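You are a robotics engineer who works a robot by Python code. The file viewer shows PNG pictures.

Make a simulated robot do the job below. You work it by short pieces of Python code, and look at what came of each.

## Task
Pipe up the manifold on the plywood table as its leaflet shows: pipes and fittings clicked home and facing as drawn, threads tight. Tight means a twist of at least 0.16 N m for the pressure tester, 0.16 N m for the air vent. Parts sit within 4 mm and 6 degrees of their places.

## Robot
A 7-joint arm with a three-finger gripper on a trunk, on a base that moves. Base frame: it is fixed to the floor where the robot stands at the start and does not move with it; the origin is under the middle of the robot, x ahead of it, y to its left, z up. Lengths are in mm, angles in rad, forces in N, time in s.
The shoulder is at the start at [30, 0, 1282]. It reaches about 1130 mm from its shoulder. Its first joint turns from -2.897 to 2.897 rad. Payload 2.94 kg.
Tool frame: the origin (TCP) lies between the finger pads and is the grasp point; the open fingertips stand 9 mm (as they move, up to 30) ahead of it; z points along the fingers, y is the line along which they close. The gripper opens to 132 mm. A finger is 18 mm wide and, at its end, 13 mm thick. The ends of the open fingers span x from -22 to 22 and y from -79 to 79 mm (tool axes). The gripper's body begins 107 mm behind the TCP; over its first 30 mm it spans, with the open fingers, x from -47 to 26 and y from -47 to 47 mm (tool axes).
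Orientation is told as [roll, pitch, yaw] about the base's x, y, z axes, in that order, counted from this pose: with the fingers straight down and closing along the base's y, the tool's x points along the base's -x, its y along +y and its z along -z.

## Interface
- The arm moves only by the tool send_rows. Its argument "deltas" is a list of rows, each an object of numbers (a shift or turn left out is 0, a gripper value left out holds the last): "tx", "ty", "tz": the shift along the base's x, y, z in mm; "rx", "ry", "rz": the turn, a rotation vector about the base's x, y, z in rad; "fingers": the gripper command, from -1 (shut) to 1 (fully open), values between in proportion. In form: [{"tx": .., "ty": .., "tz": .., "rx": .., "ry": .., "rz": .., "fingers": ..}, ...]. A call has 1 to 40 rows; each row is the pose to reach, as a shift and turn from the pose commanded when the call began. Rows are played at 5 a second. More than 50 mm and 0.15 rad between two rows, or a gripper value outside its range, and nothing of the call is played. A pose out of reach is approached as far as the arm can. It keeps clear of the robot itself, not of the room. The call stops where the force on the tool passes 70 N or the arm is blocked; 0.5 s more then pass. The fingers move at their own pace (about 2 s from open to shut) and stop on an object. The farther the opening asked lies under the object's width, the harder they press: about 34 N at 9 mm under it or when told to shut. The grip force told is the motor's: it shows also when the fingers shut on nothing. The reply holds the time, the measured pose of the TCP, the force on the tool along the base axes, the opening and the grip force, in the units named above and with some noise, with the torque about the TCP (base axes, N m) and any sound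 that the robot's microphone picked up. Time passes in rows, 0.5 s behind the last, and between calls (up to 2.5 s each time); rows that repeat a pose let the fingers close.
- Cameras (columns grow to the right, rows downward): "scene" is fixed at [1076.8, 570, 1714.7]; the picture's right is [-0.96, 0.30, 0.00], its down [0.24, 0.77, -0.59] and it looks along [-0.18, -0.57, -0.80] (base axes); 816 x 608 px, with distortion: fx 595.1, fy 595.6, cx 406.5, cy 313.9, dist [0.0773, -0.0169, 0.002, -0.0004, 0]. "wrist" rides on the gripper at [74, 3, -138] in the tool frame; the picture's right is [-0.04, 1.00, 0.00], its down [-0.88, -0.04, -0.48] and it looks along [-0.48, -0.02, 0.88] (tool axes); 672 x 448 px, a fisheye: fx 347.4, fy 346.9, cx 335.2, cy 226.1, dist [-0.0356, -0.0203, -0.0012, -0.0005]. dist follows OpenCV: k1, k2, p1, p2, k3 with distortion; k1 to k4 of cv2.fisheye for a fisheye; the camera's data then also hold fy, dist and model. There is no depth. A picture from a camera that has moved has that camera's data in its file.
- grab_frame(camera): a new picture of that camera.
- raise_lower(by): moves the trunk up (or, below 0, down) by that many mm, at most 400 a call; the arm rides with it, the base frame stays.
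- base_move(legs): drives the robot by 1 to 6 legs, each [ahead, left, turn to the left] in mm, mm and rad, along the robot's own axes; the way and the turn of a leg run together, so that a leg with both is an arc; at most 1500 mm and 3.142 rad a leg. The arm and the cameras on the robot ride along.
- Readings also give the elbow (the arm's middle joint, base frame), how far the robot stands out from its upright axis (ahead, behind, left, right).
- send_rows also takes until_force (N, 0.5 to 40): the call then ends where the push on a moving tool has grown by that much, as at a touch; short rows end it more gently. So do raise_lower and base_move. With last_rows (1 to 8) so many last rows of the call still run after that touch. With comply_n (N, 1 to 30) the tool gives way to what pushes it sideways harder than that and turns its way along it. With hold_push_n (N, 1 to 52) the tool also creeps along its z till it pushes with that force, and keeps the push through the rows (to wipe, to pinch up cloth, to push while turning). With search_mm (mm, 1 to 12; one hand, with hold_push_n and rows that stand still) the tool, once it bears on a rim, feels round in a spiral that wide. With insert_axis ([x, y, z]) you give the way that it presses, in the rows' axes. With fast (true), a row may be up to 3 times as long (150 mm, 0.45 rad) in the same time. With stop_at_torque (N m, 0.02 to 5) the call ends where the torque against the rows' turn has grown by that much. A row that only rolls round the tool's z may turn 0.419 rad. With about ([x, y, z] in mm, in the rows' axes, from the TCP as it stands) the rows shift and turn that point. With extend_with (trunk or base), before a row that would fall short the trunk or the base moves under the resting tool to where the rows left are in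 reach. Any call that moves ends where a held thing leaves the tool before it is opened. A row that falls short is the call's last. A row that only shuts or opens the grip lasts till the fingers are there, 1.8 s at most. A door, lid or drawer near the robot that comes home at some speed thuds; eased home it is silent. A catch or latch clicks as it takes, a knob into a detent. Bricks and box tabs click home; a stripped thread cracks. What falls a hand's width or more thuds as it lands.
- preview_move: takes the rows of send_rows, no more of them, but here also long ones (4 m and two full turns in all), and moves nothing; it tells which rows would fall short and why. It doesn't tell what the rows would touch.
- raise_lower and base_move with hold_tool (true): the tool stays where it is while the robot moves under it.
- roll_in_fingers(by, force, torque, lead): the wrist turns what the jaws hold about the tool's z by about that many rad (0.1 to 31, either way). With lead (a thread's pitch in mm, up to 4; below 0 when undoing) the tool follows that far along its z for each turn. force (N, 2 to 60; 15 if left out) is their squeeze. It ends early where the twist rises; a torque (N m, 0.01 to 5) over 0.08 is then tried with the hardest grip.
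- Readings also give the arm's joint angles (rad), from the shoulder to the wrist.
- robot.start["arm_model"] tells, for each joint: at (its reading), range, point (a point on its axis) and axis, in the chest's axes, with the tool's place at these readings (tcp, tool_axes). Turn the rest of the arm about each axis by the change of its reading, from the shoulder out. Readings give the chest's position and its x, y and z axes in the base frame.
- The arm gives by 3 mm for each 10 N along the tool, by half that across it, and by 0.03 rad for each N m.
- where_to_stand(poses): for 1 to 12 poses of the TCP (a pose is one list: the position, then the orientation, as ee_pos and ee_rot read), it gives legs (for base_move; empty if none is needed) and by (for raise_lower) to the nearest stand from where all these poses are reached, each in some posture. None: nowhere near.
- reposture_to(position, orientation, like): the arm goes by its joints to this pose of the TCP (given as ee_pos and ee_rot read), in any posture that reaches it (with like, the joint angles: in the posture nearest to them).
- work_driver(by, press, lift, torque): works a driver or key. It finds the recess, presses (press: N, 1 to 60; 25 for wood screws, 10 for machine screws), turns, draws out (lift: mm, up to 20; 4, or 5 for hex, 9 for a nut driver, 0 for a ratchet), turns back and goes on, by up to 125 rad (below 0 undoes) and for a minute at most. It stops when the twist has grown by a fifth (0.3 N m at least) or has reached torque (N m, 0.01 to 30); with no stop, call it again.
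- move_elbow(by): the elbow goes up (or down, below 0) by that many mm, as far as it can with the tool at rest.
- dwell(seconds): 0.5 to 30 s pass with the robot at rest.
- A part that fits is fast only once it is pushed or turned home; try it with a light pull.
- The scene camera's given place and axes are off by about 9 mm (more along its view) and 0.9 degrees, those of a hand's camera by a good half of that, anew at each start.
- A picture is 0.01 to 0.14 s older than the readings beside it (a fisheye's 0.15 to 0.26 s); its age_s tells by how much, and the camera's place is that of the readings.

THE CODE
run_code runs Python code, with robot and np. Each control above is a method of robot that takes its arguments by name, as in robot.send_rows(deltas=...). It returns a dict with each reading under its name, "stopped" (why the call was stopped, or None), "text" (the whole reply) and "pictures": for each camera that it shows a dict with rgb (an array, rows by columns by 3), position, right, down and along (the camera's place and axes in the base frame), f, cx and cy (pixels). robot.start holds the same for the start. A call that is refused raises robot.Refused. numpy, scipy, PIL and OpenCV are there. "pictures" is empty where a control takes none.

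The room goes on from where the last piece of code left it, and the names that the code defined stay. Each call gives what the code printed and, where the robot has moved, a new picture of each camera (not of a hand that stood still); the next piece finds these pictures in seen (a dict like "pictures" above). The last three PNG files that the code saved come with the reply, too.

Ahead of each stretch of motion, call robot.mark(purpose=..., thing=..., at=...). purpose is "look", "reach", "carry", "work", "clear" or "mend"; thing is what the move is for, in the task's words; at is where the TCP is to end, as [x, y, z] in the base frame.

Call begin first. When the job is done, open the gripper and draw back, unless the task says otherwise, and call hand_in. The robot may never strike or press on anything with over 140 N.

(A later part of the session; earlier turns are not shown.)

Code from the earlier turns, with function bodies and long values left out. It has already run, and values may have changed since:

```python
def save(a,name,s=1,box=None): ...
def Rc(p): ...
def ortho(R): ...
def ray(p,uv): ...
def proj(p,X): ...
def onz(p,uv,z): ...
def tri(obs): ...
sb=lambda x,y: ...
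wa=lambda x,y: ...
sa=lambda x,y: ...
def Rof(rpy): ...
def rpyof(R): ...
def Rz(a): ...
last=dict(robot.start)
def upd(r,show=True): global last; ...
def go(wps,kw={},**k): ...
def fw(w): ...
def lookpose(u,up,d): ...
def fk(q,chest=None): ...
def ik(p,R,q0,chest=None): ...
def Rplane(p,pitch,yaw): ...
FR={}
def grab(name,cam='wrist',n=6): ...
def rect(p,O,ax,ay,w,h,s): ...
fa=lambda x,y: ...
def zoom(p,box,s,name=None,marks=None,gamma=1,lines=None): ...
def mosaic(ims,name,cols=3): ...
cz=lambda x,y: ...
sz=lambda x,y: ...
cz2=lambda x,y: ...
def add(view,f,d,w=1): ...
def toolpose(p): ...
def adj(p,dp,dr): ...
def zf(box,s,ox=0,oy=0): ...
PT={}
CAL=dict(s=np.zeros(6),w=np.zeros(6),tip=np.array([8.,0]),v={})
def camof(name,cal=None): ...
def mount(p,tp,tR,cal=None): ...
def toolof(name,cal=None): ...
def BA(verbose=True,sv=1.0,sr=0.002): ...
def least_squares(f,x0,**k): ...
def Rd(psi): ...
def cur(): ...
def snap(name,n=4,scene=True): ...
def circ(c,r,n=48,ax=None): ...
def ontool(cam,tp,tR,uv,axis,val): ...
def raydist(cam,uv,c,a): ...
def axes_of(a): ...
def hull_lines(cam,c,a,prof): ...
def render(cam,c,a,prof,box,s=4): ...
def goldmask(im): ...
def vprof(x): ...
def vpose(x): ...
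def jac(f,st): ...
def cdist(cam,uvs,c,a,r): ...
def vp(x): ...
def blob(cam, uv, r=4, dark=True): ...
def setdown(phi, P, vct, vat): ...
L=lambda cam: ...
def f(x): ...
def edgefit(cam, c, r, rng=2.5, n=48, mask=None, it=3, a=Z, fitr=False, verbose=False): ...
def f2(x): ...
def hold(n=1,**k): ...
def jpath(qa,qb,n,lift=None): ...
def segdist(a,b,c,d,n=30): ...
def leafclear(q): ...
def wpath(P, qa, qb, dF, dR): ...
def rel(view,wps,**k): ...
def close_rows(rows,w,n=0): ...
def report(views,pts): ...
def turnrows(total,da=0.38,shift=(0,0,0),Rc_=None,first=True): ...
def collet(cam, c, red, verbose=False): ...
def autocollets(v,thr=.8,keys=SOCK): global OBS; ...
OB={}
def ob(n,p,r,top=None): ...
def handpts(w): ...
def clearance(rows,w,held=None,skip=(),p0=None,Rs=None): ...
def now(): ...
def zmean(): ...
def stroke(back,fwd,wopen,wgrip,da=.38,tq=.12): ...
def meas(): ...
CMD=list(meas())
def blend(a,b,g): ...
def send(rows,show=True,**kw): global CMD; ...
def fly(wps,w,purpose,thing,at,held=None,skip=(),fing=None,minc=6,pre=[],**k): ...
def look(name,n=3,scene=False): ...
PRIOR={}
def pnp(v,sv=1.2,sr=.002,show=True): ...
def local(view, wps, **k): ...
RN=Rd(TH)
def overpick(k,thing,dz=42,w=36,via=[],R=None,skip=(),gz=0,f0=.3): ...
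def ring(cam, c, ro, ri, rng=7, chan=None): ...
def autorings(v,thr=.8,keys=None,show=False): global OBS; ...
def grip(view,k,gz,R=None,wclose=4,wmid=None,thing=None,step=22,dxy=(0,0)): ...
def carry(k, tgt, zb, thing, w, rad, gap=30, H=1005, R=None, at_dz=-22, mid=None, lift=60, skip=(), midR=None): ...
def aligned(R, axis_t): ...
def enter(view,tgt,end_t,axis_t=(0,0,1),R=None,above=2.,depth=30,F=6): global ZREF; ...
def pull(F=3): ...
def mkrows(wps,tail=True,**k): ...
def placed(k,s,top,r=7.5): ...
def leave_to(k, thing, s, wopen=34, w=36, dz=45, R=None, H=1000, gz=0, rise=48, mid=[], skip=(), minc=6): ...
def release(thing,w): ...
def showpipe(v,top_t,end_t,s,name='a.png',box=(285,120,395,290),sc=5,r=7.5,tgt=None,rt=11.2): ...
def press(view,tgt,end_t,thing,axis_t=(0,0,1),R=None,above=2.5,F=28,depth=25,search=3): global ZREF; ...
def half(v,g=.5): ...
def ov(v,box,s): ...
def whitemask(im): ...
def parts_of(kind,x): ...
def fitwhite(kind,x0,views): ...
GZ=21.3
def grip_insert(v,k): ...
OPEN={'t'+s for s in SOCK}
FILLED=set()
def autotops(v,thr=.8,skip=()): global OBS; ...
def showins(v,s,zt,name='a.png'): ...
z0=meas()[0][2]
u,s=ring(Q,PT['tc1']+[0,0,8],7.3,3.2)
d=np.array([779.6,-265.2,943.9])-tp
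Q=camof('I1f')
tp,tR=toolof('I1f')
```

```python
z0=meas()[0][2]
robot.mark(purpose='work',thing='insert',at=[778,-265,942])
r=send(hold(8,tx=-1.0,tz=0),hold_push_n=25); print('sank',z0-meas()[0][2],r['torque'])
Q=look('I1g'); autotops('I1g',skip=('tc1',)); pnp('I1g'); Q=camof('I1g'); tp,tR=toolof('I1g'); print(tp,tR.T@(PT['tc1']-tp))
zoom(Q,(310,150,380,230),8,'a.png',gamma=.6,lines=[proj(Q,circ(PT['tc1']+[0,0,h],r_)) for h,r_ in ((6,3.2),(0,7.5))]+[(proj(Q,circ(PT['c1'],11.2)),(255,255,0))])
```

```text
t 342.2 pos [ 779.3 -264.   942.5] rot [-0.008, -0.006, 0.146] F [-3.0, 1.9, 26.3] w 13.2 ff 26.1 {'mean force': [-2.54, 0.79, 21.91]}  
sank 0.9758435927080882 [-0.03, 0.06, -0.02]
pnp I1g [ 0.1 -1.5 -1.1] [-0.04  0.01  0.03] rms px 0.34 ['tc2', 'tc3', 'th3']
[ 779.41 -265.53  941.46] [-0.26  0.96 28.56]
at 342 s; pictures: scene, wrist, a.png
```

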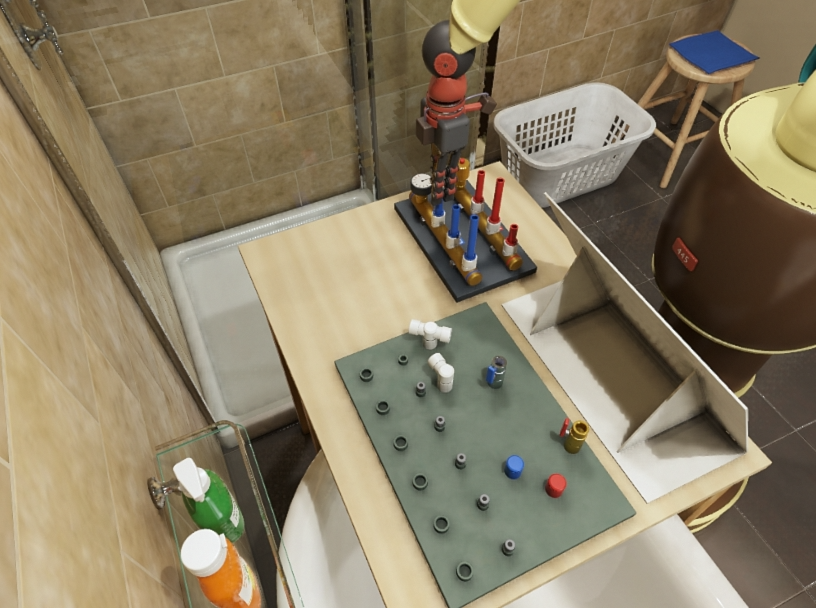

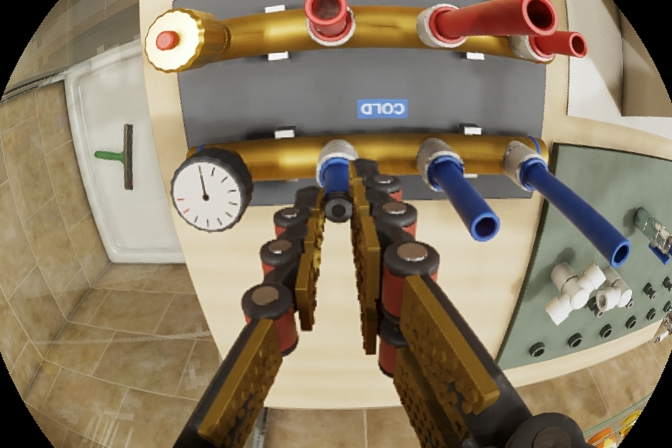

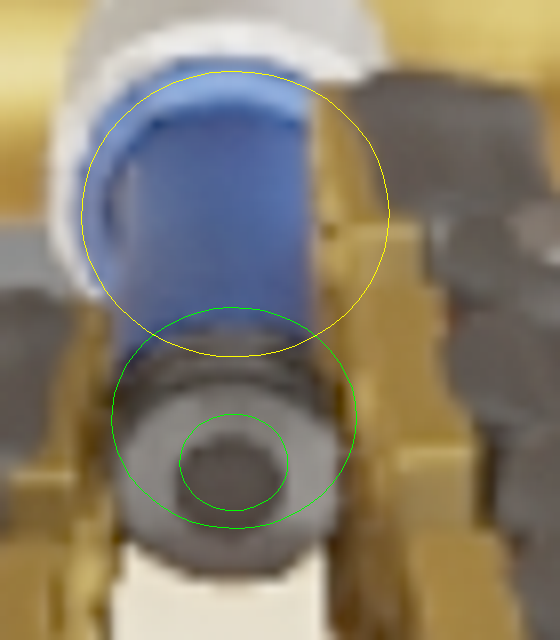

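```python
def unload_release(thing,w):
    F_=np.array(last['force']); d=F_*[.12,.12,.3] if F_[2]>4 else np.zeros(3)
    robot.mark(purpose='clear',thing=thing,at=(meas()[0]+[0,0,40]).round(1).tolist())
    rows=[dict(tx=d[0],ty=d[1],tz=d[2])]*bool(d.any())+[dict(tx=d[0],ty=d[1],tz=d[2],fingers=fw(w))]
    return send(rows,show=False)
def filled(s):
    OPEN.discard('t'+s); FILLED.add('t'+s); PT['n'+s]=PT['t'+s]+[0,0,7]; ob('p'+s,PT[s],7.5,PT['n'+s][2])
def fetch_insert(k,s,H,mid=[],rise=30):
    leave_to(k,'insert',s,wopen=26,w=26,gz=GZ,dz=40,rise=rise,H=H,mid=mid)
    v=k+'a'; look(v); autorings(v); pnp(v); half(v,.7)
    r,zt=grip_insert(v,k); assert 11.5<r['width']<15.5
    return zt
filled('c1'); unload_release('insert',26)
zt=fetch_insert('i2','c1',990,mid=[([860,-190,990],RN)])
carry('i2',PT['tc2'],zt+26.5,'insert',15,7.5,gap=18,H=1015,mid=(860,-150),lift=70,at_dz=-20)
Q=look('I2c',scene=True); autotops('I2c',skip=('tc2','tc1')); pnp('I2c'); Q=camof('I2c')
u=proj(Q,PT['nc1']).astype(int)
mosaic([showins('I2c','c2',zt,None),zoom(Q,(u[0]-25,u[1]-35,u[0]+35,u[1]+25),12,gamma=.7,lines=[proj(Q,circ(PT['tc1']+[0,0,h],r_)) for h,r_ in ((7,3.2),(0,7.5))]),zoom(FR['sI2c'],(425,180,460,225),16,gamma=.7)],'a.png',3)
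```

```text
clearance [('elbow0', 8), ('pc2', 13), ('i2', 13), ('elbow1', 14)]
t 347.5 pos [921.8  81.9 871. ] rot [0.003, 0.007, 0.149] F [0.8, 0.7, -0.4] w 25.7 ff 0.0   
pnp i2a [0.5 1.  0.5] [-0.01 -0.    0.02] rms px 0.13 ['i3', 'i4', 'i5']
left over [ 0.9 -0.4  0.9]
t 349.6 pos [924.6  83.6 856.3] rot [0.004, -0.001, 0.148] F [0.2, -1.1, 0.4] w 13.5 ff 25.4   
head top at tool z 18.9
clearance [('elbow0', 7), ('elbow1', 13), ('pc2', 18), ('pc3', 37)]
t 354.0 pos [ 769.6 -200.1 1004.5] rot [-0.0, 0.001, 0.149] F [0.1, -0.1, 0.0] w 13.5 ff 24.8   
pnp I2c [-0.1 -2.2 -0. ] [-0.01  0.03  0.03] rms px 0.2 ['tc3', 'th1', 'th3']
target in tool [-1.11  1.83 61.58]
at 354 s; pictures: scene, wrist
```

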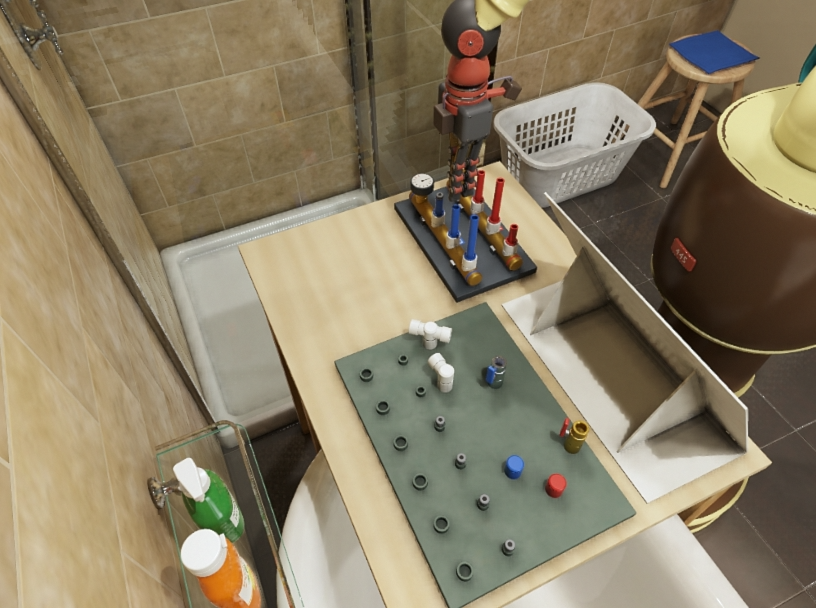

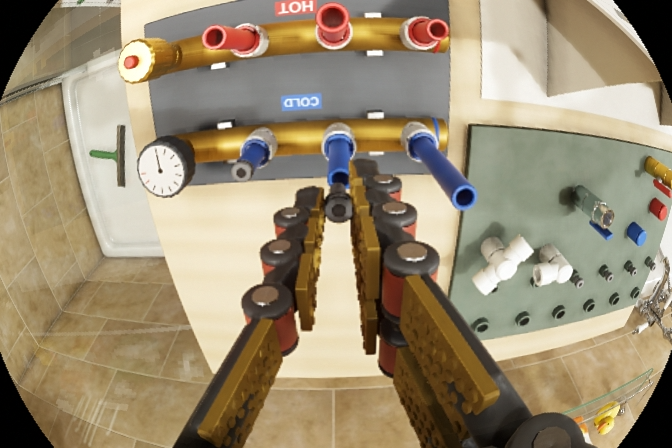

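View /workdir/runs/start0/a.png

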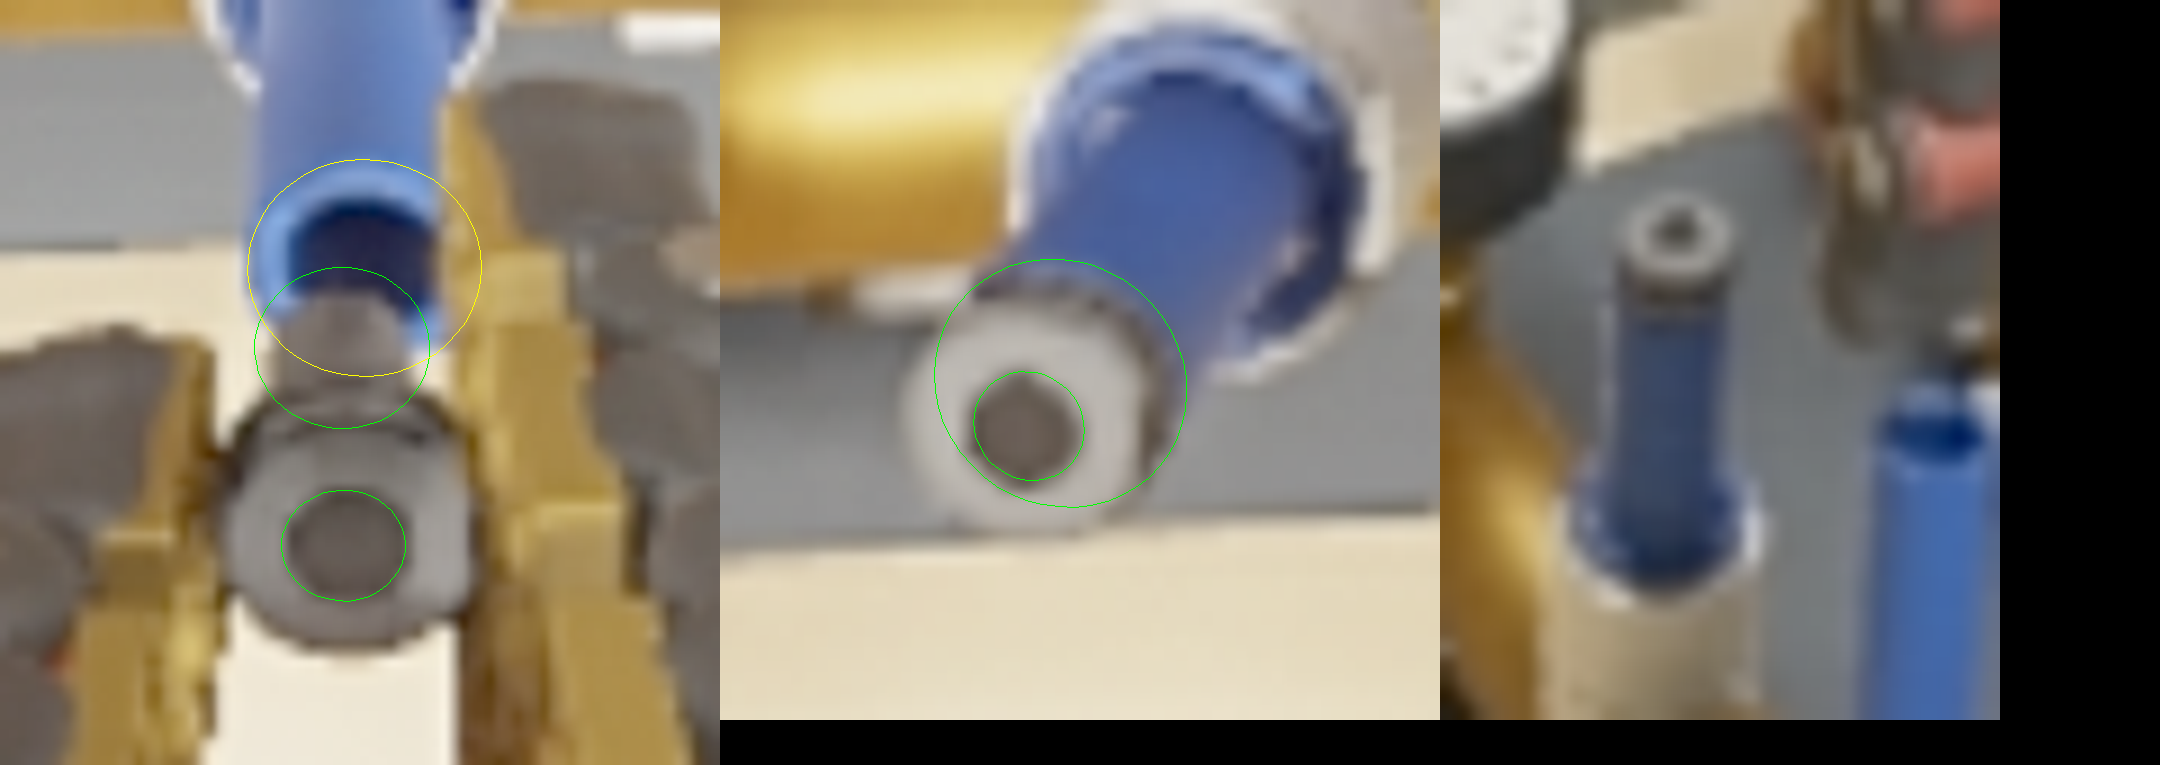

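```python
def seat(v,s,zt,g=.65):
    global ZREF
    half(v,g); end=np.array([-.3,.4,zt+26.5]); p=PT['t'+s]+[0,0,2.5]-RN@end
    ZREF=p[2]-2.5-CAL['v'][v][2]+PRIOR[v][2]
    robot.mark(purpose='carry',thing='insert',at=(p-[0,0,22]).round(1).tolist())
    rows=local(v,[(p,RN)],step=12,tail=False); e=rows[-1]
    for d in (2,5,9,13,16,19,21,23,25,27): rows.append(dict(e,tz=e['tz']-d))
    r=send(rows,until_force=4); d=ZREF-meas()[0][2]; print('   depth',round(d,1))
    return d
def unload_release(thing,w):
    global CMD
    F_=np.array(last['force']); d=F_*[.12,.12,.35] if F_[2]>4 else np.zeros(3)
    robot.mark(purpose='clear',thing=thing,at=(meas()[0]+[0,0,40]).round(1).tolist())
    rows=[dict(tx=d[0],ty=d[1],tz=d[2])]*bool(d.any())+[dict(tx=d[0],ty=d[1],tz=d[2],fingers=fw(w))]
    r=send(rows,show=False); CMD=list(meas()); return r
d=seat('I2c','c2',zt)
```

```text
t 355.7 pos [ 770.5 -198.5  988.3] rot [0.001, 0.001, 0.15] F [-0.2, 0.0, 0.3] w 13.5 ff 24.4   stopped in row 6: the force on the tool changed by as much as was asked; the commanded pose now lies on the row's line, as far along as the tool got
   depth 0.0
at 356 s; pictures: scene, wrist
```

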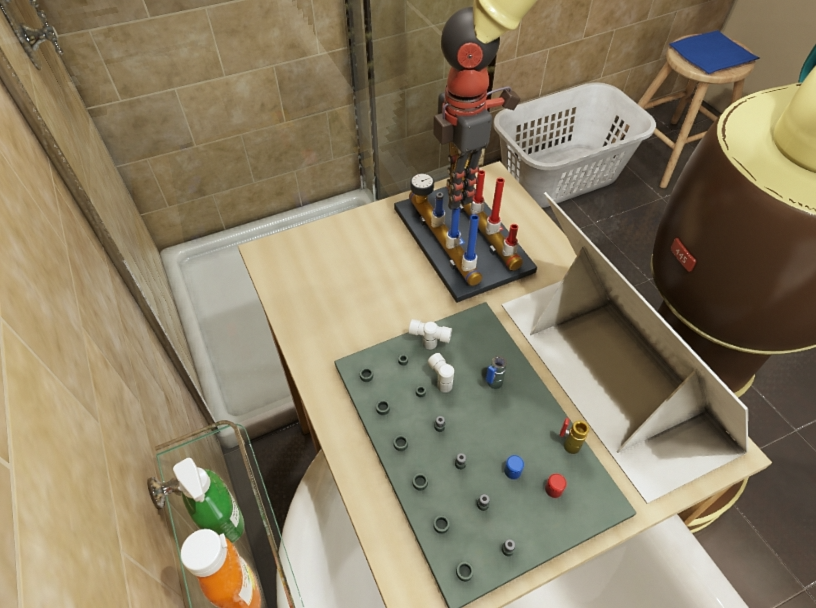

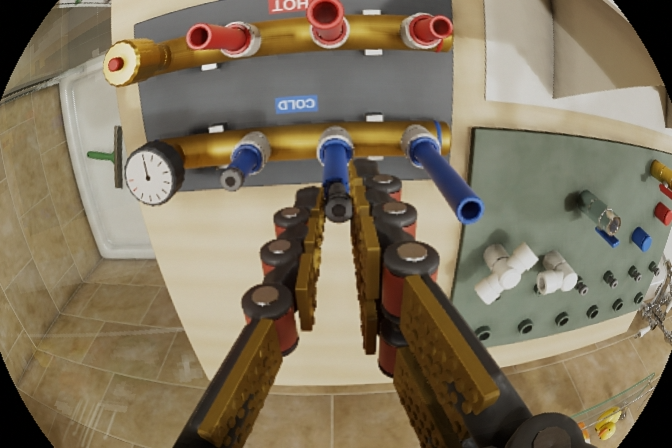

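```python
Q=look('I2d'); autotops('I2d',skip=('tc2',)); pnp('I2d'); tp,tR=toolof('I2d'); e=tR.T@(PT['tc2']-tp); print(e)
d=tR@np.array([e[0]+.3,e[1]-.4,0]); d=(d+(PT['tc2']+[.5,-.1,0]-meas()[0]))/2; print(d[:2])
rows=[dict(tx=d[0],ty=d[1],tz=z) for z in (1,1,-1,-4,-8,-12,-15,-17,-19,-21,-23)]
r=send(rows,until_force=4); print('depth',ZREF-meas()[0][2])
```

```text
pnp I2d [-0.8 -1.2 -0.5] [0.02 0.06 0.06] rms px 0.29 ['nc1', 'tc3', 'th1', 'th3']
[-0.55 -0.89 44.93]
[ 0.34 -1.63]
t 358.3 pos [ 771.2 -200.9  973.4] rot [0.002, 0.001, 0.149] F [0.4, 0.1, -0.4] w 13.5 ff 24.9   stopped in row 10: the force on the tool changed by as much as was asked; the commanded pose now lies on the row's line, as far along as the tool got
depth 14.929297862358453
at 358 s; pictures: scene, wrist
```

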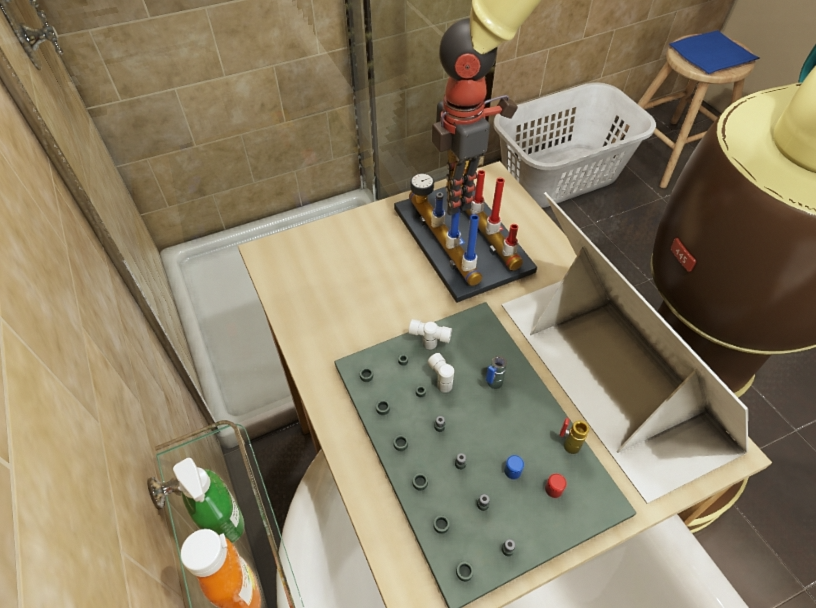

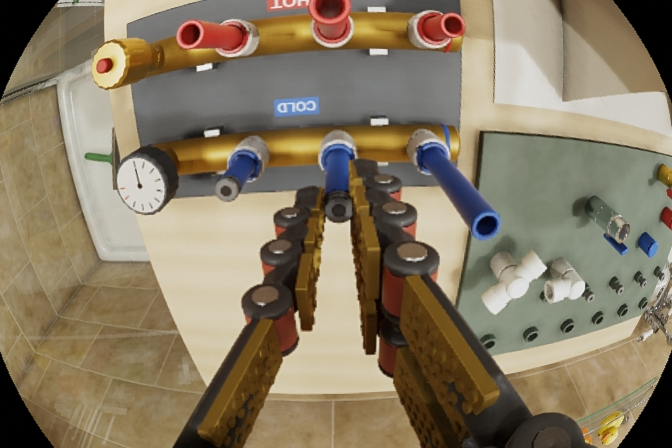

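```python
robot.mark(purpose='work',thing='insert',at=[771,-201,979])
r=send([dict(fingers=fw(22)),dict(tz=7),dict(tz=13),dict(tz=13,fingers=-1)])
Q=look('I2e',scene=True)
r=send(hold(8,tz=0),hold_push_n=22); print('TCP over pipe top',meas()[0][2]-PT['tc2'][2],r['torque'])
Q=look('I2f',scene=True)
mosaic([zoom(FR[k],(435,175,480,240),12,gamma=.7) for k in ('sI2e','sI2f')],'a.png',2)
```

```text
t 360.4 pos [ 770.2 -201.3  984.8] rot [0.004, 0.001, 0.148] F [-0.1, -0.8, 1.2] w 0.0 ff 14.1   
t 362.2 pos [ 770.5 -201.3  979.1] rot [0.002, 0.002, 0.151] F [-5.6, -0.1, 22.5] w 0.0 ff 28.5 {'mean force': [-3.37, -0.09, 16.34]}  
TCP over pipe top 36.21614861617786 [0.06, 0.12, 0.05]
at 362 s; pictures: scene, wrist, a.png
```

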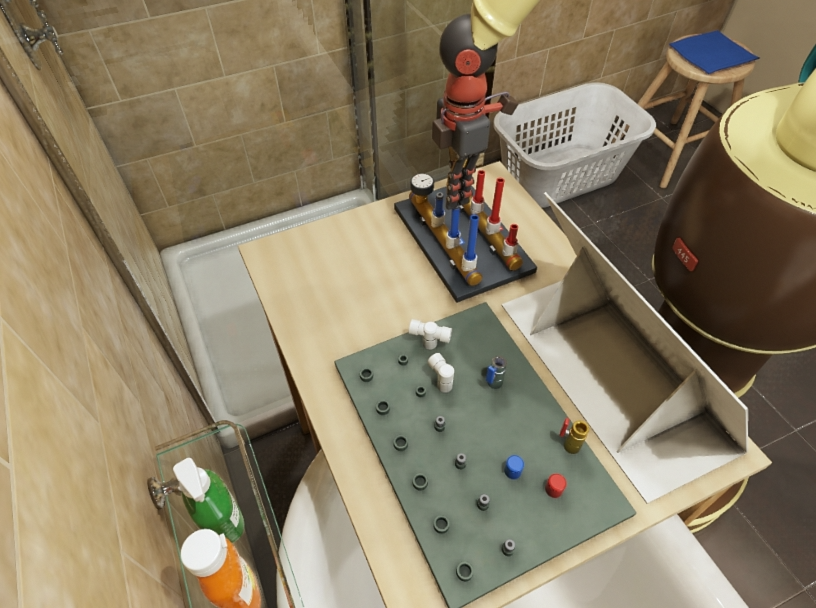

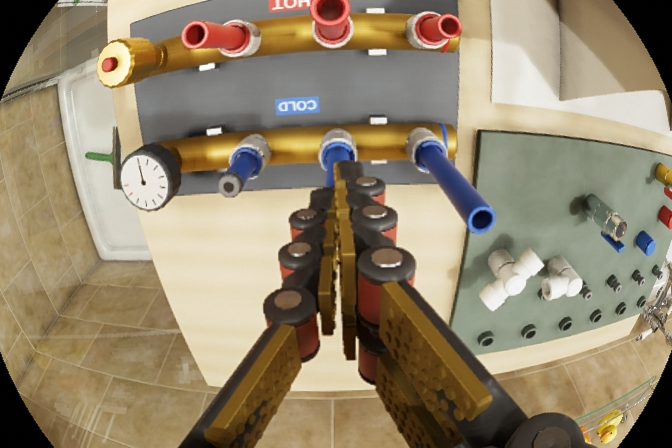

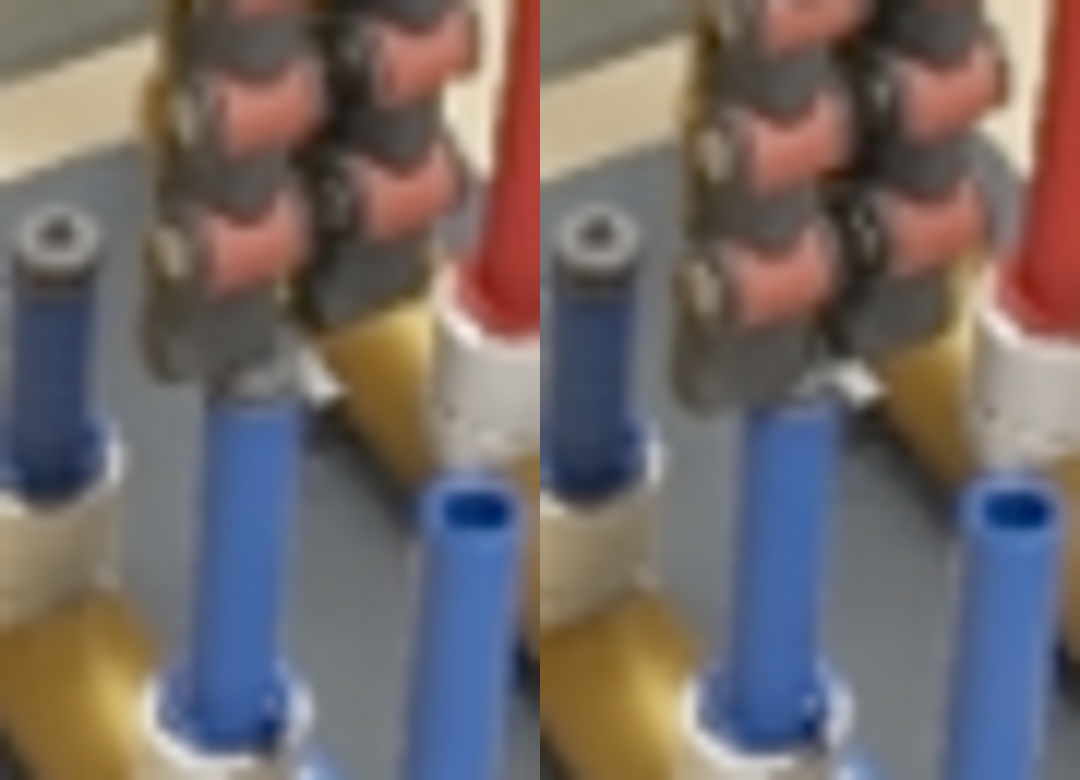

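```python
import inspect
print({k:(v if not hasattr(v,'round') else v.round(1)) for k,v in OB.items()})
print(GZ, last['force'], last['width'])
look('Z0',scene=True)
from PIL import Image
Image.fromarray(FR['Z0']['rgb'].astype(np.uint8)).save('a.png'); Image.fromarray(FR['sZ0']['rgb'].astype(np.uint8)).save('b.png')
```

```text
{'i3': (np.float64(914.4541398655758), np.float64(151.88808014966887), 8, np.float64(837.0310578662682)), 'i4': (np.float64(903.6257389917139), np.float64(221.40373614129234), 8, np.float64(836.9862226584833)), 'i5': (np.float64(892.8017856670319), np.float64(290.838505176912), 8, np.float64(836.9980467243183)), 'i6': (np.float64(882.0085278568524), np.float64(360.6202373019324), 8, np.float64(837.0002698574033)), 'h1': (np.float64(691.0641516789065), np.float64(-278.29938974353763), 14, 878), 'h2': (np.float64(681.130837153972), np.float64(-214.07353833832855), 14, 878), 'h3': (np.float64(671.4266241366132), np.float64(-149.74545470370543), 14, 878), 'c1': (np.float64(779.7159065465598), np.float64(-264.7618517312011), 14, 878), 'c2': (np.float64(770.1975197975992), np.float64(-200.4699767315505), 14, 878), 'c3': (np.float64(760.6999232010799), np.float64(-136.1831654929591), 14, 878), 'capb': (np.float64(829.4674077292658), np.float64(255.22949017204942), 14, np.float64(841.5836717792401)), 'capr': (np.float64(780.7921199280347), np.float64(298.77216863472574), 14, np.float64(841.5553710274764)), 'vred': (np.float64(723.1032992149543), np.float64(243.5443131165338), 30, np.float64(877.1122190275119)), 'vblue': (np.float64(796.3888774677436), np.float64(100.01444828612637), 30, np.float64(877.0770445727676)), 'vent': (np.float64(701.7111949295728), np.float64(-352.58758527070825), 17.5, 919), 'gauge': (np.float64(790.6619796013883), np.float64(-339.46215113367487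), 24, 899), 'pc1': (np.float64(779.7159065465598), np.float64(-264.7618517312011), 7.5, np.float64(919.9)), 'pc2': (np.float64(770.1975197975992), np.float64(-200.4699767315505), 7.5, 942.7), 'pc3': (np.float64(760.6999232010799), np.float64(-136.1831654929591), 7.5, 972.8), 'ph1': (np.float64(691.0641516789065), np.float64(-278.29938974353763), 7.5, 943), 'ph2': (np.float64(681.130837153972), np.float64(-214.07353833832855), 7.5, 973), 'ph3': (np.float64(671.4266241366132), np.float64(-149.74545470370543), 7.5, 912.7), 'tee0': (np.float64(859.8720751124475), np.float64(4.940366989394189), 18, np.float64(868.0)), 'tee1': (np.float64(879.9426684745778), np.float64(-8.21908900589726), 14, np.float64(868.0)), 'tee2': (np.float64(900.013261836708), np.float64(-21.37854500118871), 18, np.float64(868.0)), 'elbow0': (np.float64(881.8343833590402), np.float64(82.37542999342953), 14, np.float64(868.0)), 'elbow1': (np.float64(887.6408821299408), np.float64(59.08842563426967), 18, np.float64(868.0))}
21.3 [-5.6, -0.1, 22.5] 0.0
at 362 s; pictures: a.png, b.png
```

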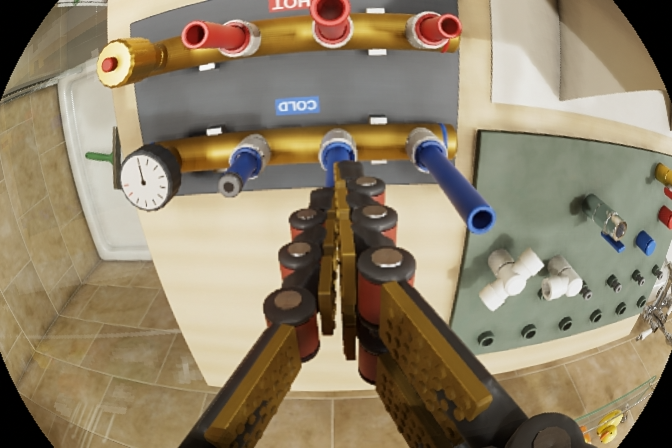

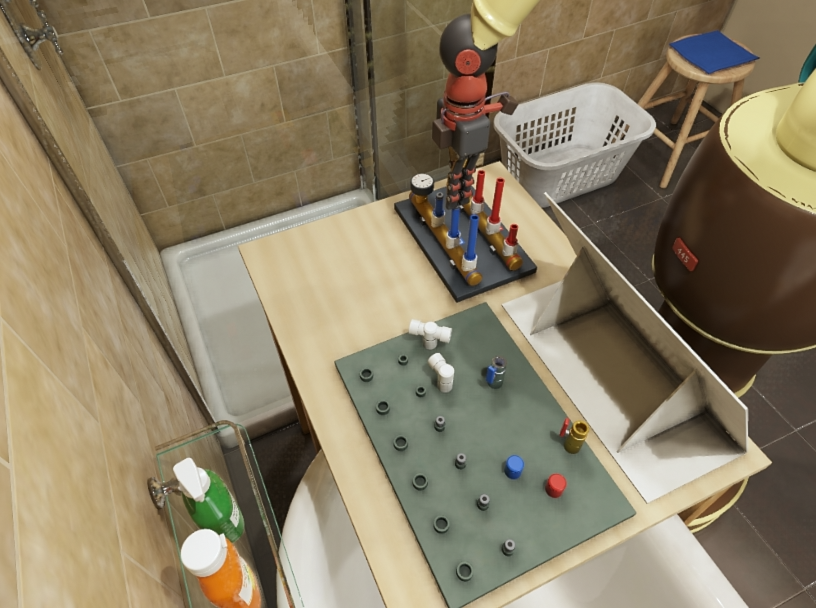

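```python
filled('c2'); GZ=23.0
zt=fetch_insert('i3','c2',1010,mid=[([850,-110,1000],RN)],rise=32)
look('i3g'); zoom(FR['i3g'],(280,130,400,240),6,'a.png',gamma=.7)
```

```text
clearance [('pc3', 6), ('i3', 13), ('elbow0', 33), ('i4', 38)]
NOT PLAYED every row is in reach
Traceback (most recent call last):
  File "code99", line 3, in <module>
    zt=fetch_insert('i3','c2',1010,mid=[([850,-110,1000],RN)],rise=32)
  File "code93", line 10, in fetch_insert
    leave_to(k,'insert',s,wopen=26,w=26,gz=GZ,dz=40,rise=rise,H=H,mid=mid)
    ~~~~~~~~^^^^^^^^^^^^^^^^^^^^^^^^^^^^^^^^^^^^^^^^^^^^^^^^^^^^^^^^^^^^^^
  File "code71", line 19, in leave_to
    return fly(wps,max(w,wopen),'reach',thing,[p[0],p[1],p[2]+gz],skip=('p'+s,s,'f'+s)+tuple(skip),fing=(fw(w),.4),pre=[],minc=minc)
  File "code60", line 26, in fly
    print('NOT PLAYED',pv); raise RuntimeError('path')
                            ^^^^^^^^^^^^^^^^^^^^^^^^^^
RuntimeError: path
at 362 s; pictures: scene, wrist
```

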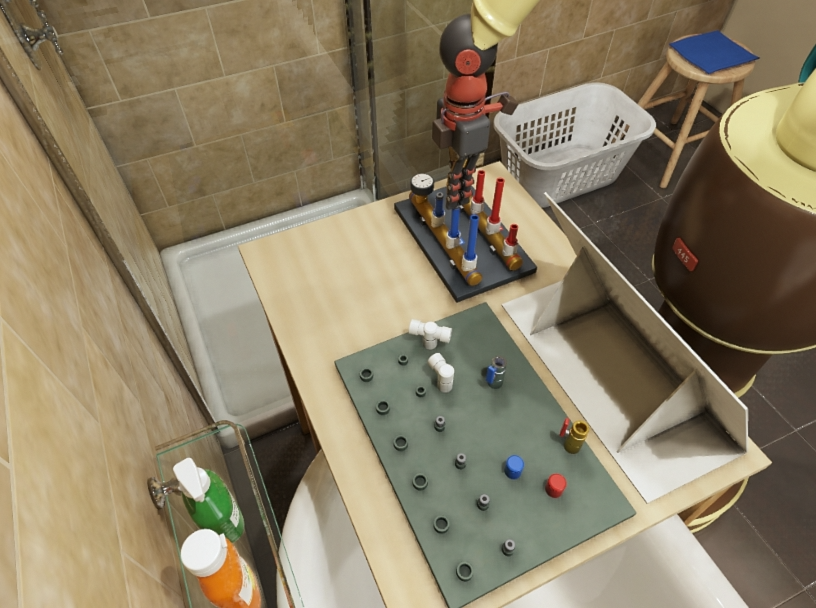

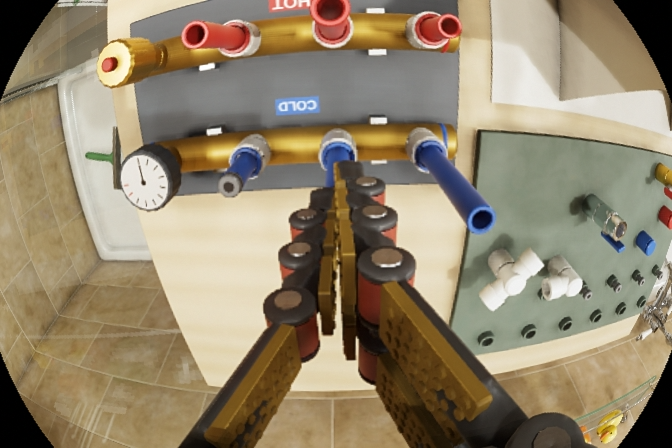

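```python
zt=fetch_insert('i3','c2',1025,mid=[([850,-100,1015],RN)],rise=40)
look('i3g'); zoom(FR['i3g'],(280,130,400,240),6,'a.png',gamma=.7)
```

```text
clearance [('i3', 13), ('pc3', 18), ('elbow0', 33), ('i4', 38)]
t 366.7 pos [913.4 154.1 874.4] rot [0.0, -0.004, 0.15] F [0.6, -0.6, -1.0] w 25.9 ff 0.0   
pnp i3a [-0.4 -0.2 -0. ] [ 0.02  0.01 -0.02] rms px 0.11 ['i3', 'i4', 'i5', 'i6']
left over [ 0.3 -0.5  2. ]
t 369.1 pos [915.4 151.5 861.9] rot [0.004, 0.003, 0.149] F [-0.5, 0.2, -0.3] w 13.2 ff 27.8   
head top at tool z 24.5
at 369 s; pictures: scene, wrist, a.png
```

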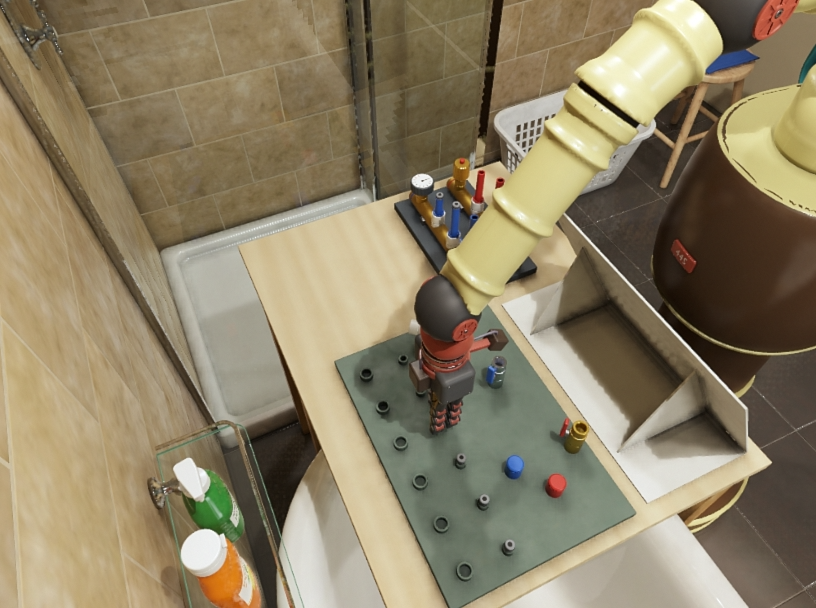

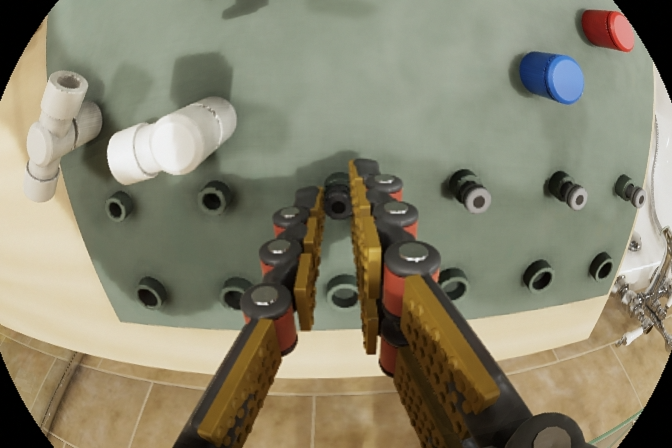

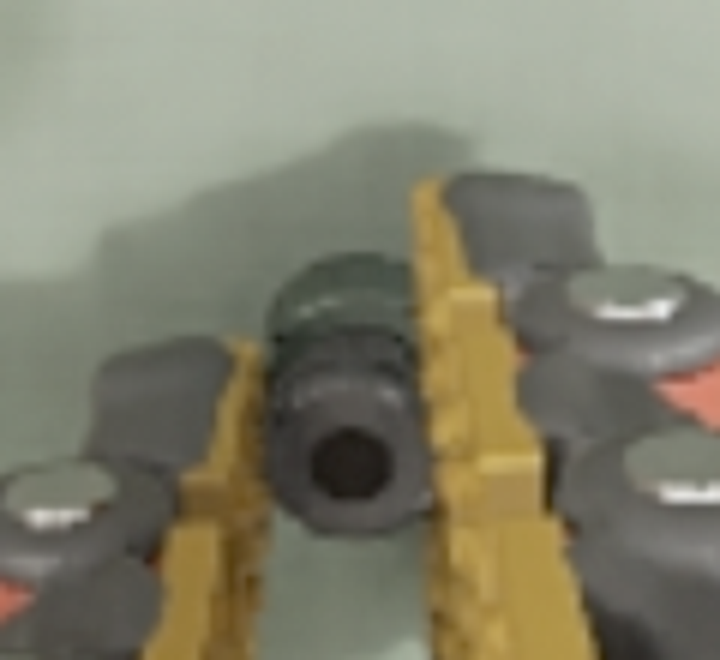

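```python
zt=24.0
carry('i3',PT['tc3'],zt+26.5,'insert',15,7.5,gap=14,H=1055,mid=(800,-80),lift=80,at_dz=-20)
v='i3b'; look(v); autotops(v); pnp(v); showins(v,'c3',zt)
print(meas()[0]-PT['tc3'])
```

```text
clearance [('pc3', 14), ('elbow0', 36), ('i4', 42), ('elbow1', 51)]
t 373.6 pos [ 758.6 -136.  1034.9] rot [0.001, 0.001, 0.148] F [-0.4, 0.2, -0.2] w 13.2 ff 27.7   
pnp i3b [-0.7 -1.  -0.8] [-0.01  0.02  0.06] rms px 0.28 ['nc2', 'th1', 'th2', 'th3']
target in tool [-2.91  0.36 61.27]
[-2.07  0.17 62.05]
at 374 s; pictures: scene, wrist, a.png
```

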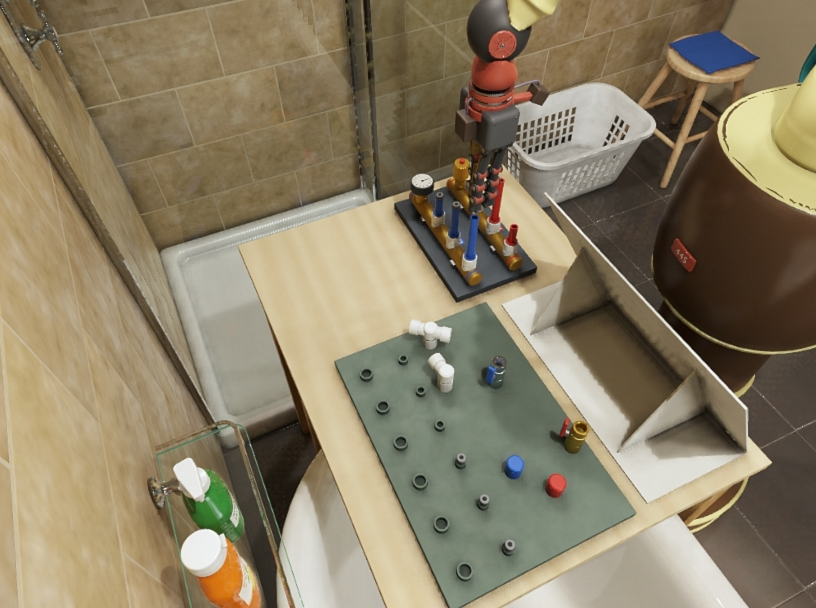

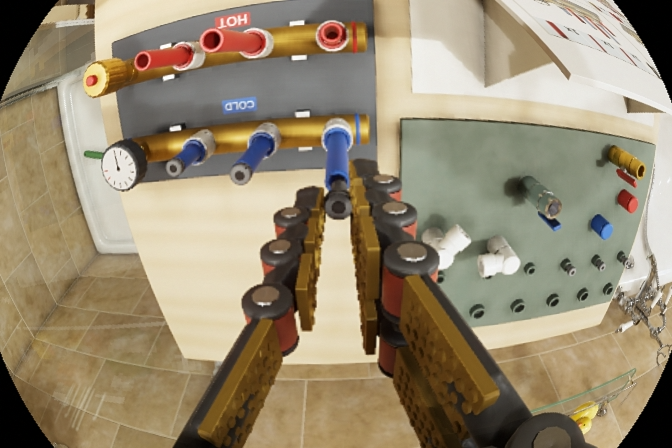

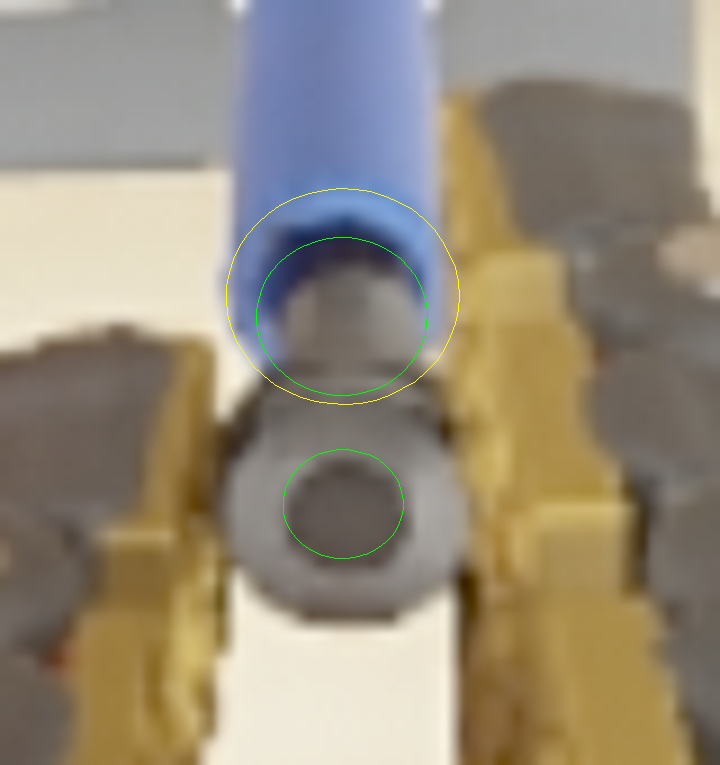

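```python
def seat2(s,zt,off=(.4,0)):
    p=PT['t'+s]+[off[0],off[1],zt+26.5+3.5]
    robot.mark(purpose='carry',thing='insert',at=(p-[0,0,23]).round(1).tolist())
    b=blend(meas(),CMD,.5)
    send(mkrows([(p,RN)],p0=b[0],Rs=b[1],step=12,tail=False),show=False)
    e=p-meas()[0]; print('left over',e.round(2)); e[2]=0
    e=np.where(np.abs(e)>.5,e*.8,0); z0=meas()[0][2]-(p[2]-3.5)
    rows=[dict(tx=e[0],ty=e[1],tz=-float(d)) for d in (.5,1.5,3,5,9,13,17,20,22,24,26,28)]
    r=send(rows,until_force=4); d=p[2]-3.5-meas()[0][2]; print('   depth',round(d,1),'TCP over pipe top',(meas()[0]-PT['t'+s]).round(1))
    return d
d=seat2('c3',zt)
look('i3c'); zoom(FR['i3c'],(280,130,400,240),6,'a.png',gamma=.7)
```

```text
left over [ 0.35 -0.37  0.87]
t 377.2 pos [ 761.9 -136.  1004.5] rot [0.002, 0.002, 0.148] F [-0.8, 0.0, -0.6] w 13.2 ff 27.0   stopped in row 11: the force on the tool changed by as much as was asked; the commanded pose now lies on the row's line, as far along as the tool got
   depth 18.9 TCP over pipe top [ 1.2  0.2 31.6]
at 377 s; pictures: scene, wrist, a.png
```

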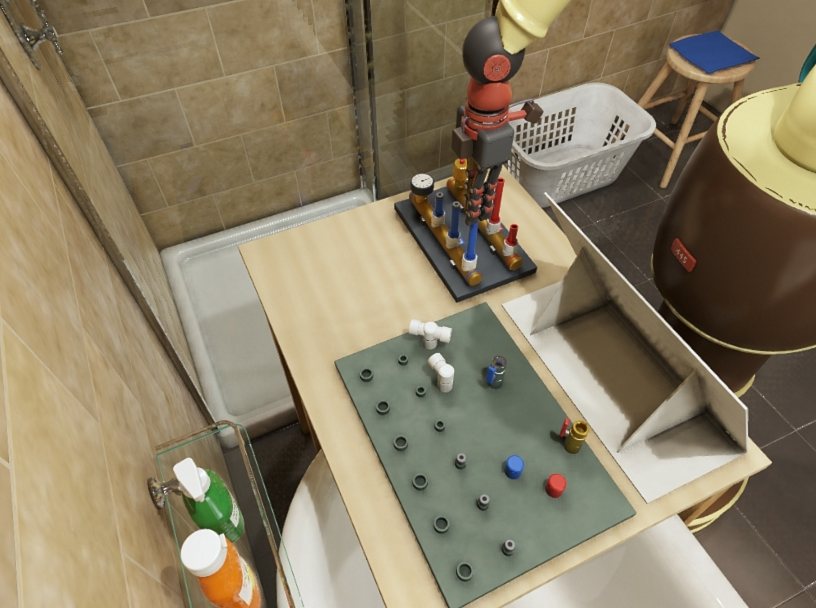

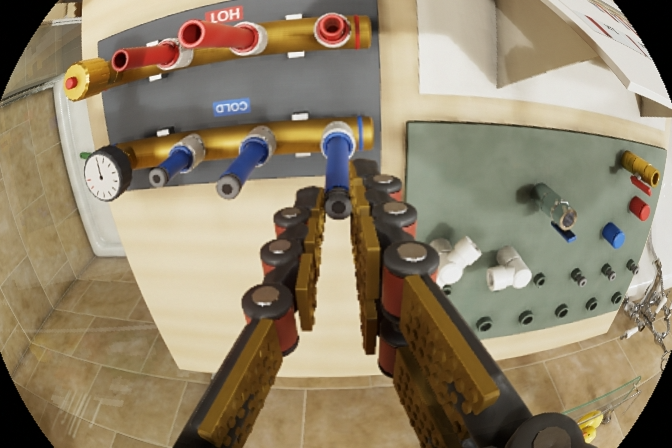

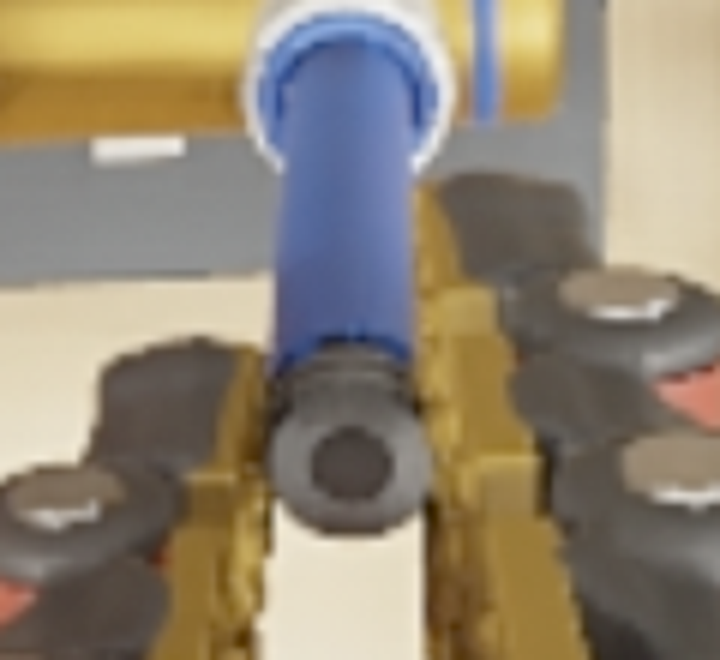

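```python
filled('c3'); unload_release('insert',26); GZ=22.3
zt=fetch_insert('i4','c3',1030,rise=24)
look('i4g'); zoom(FR['i4g'],(280,130,400,240),6,'a.png',gamma=.7)
```

```text
clearance [('i4', 13), ('capb', 37), ('i5', 38), ('pc2', 46)]
t 382.3 pos [905.5 222.4 877.6] rot [-0.003, -0.004, 0.147] F [0.3, -0.1, -0.4] w 26.0 ff 0.0   
pnp i4a [-0.  -0.3  0.2] [0.01 0.   0.  ] rms px 0.07 ['i5', 'i6']
left over [-0.9  0.6  0.7]
t 384.9 pos [902.2 220.5 859.7] rot [-0.0, 0.001, 0.147] F [0.1, -0.2, 0.6] w 13.8 ff 26.2   
head top at tool z 22.4
at 385 s; pictures: scene, wrist, a.png
```

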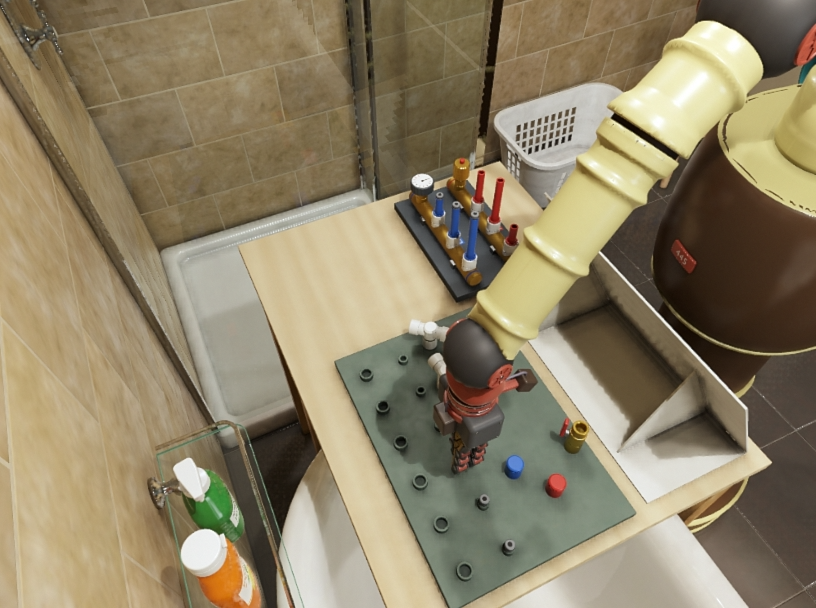

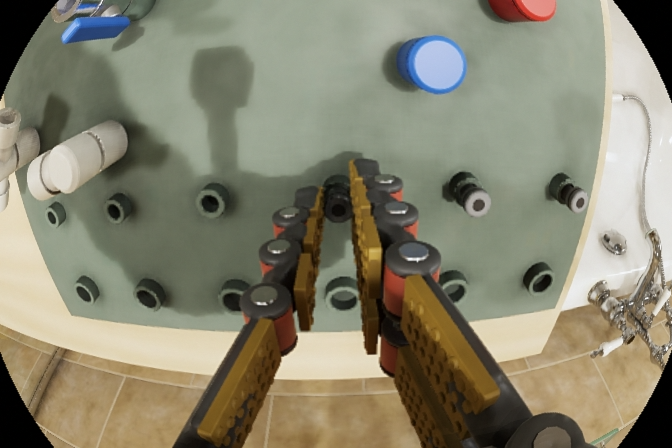

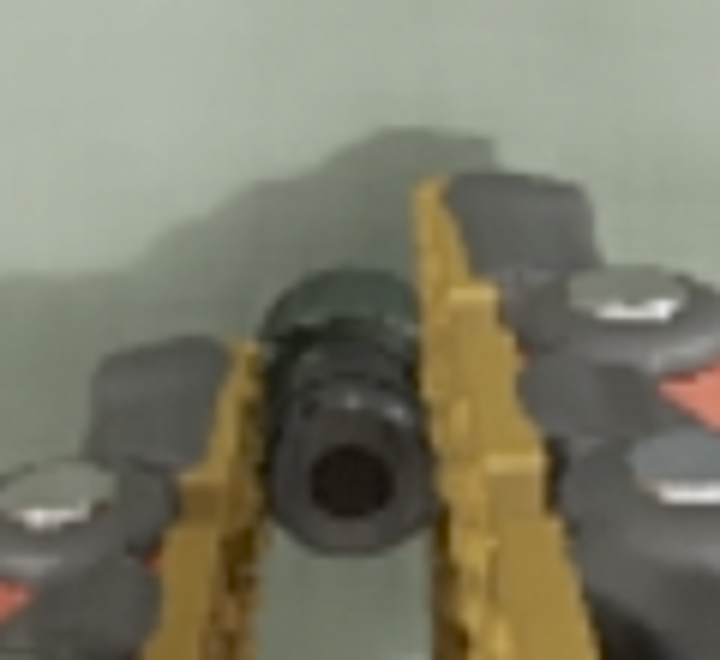

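```python
carry('i4',PT['th1'],zt+26.5,'insert',15,7.5,gap=14,H=1050,mid=(815,-130),lift=80,at_dz=-20)
v='i4b'; look(v); autotops(v); pnp(v); showins(v,'h1',zt)
print(meas()[0]-PT['th1'])
```

```text
clearance [('ph1', 14), ('pc3', 31), ('ph2', 37), ('capb', 37)]
t 390.4 pos [ 691.8 -277.1 1005.5] rot [0.0, 0.001, 0.148] F [0.2, 0.0, 0.2] w 13.8 ff 26.1   
pnp i4b [-0.2 -2.3 -1.6] [-0.03  0.06  0.01] rms px 0.22 ['nc1', 'nc3', 'th2', 'th3']
target in tool [ 0.32  1.2  61.  ]
[ 0.75  1.21 62.64]
at 390 s; pictures: scene, wrist, a.png
```

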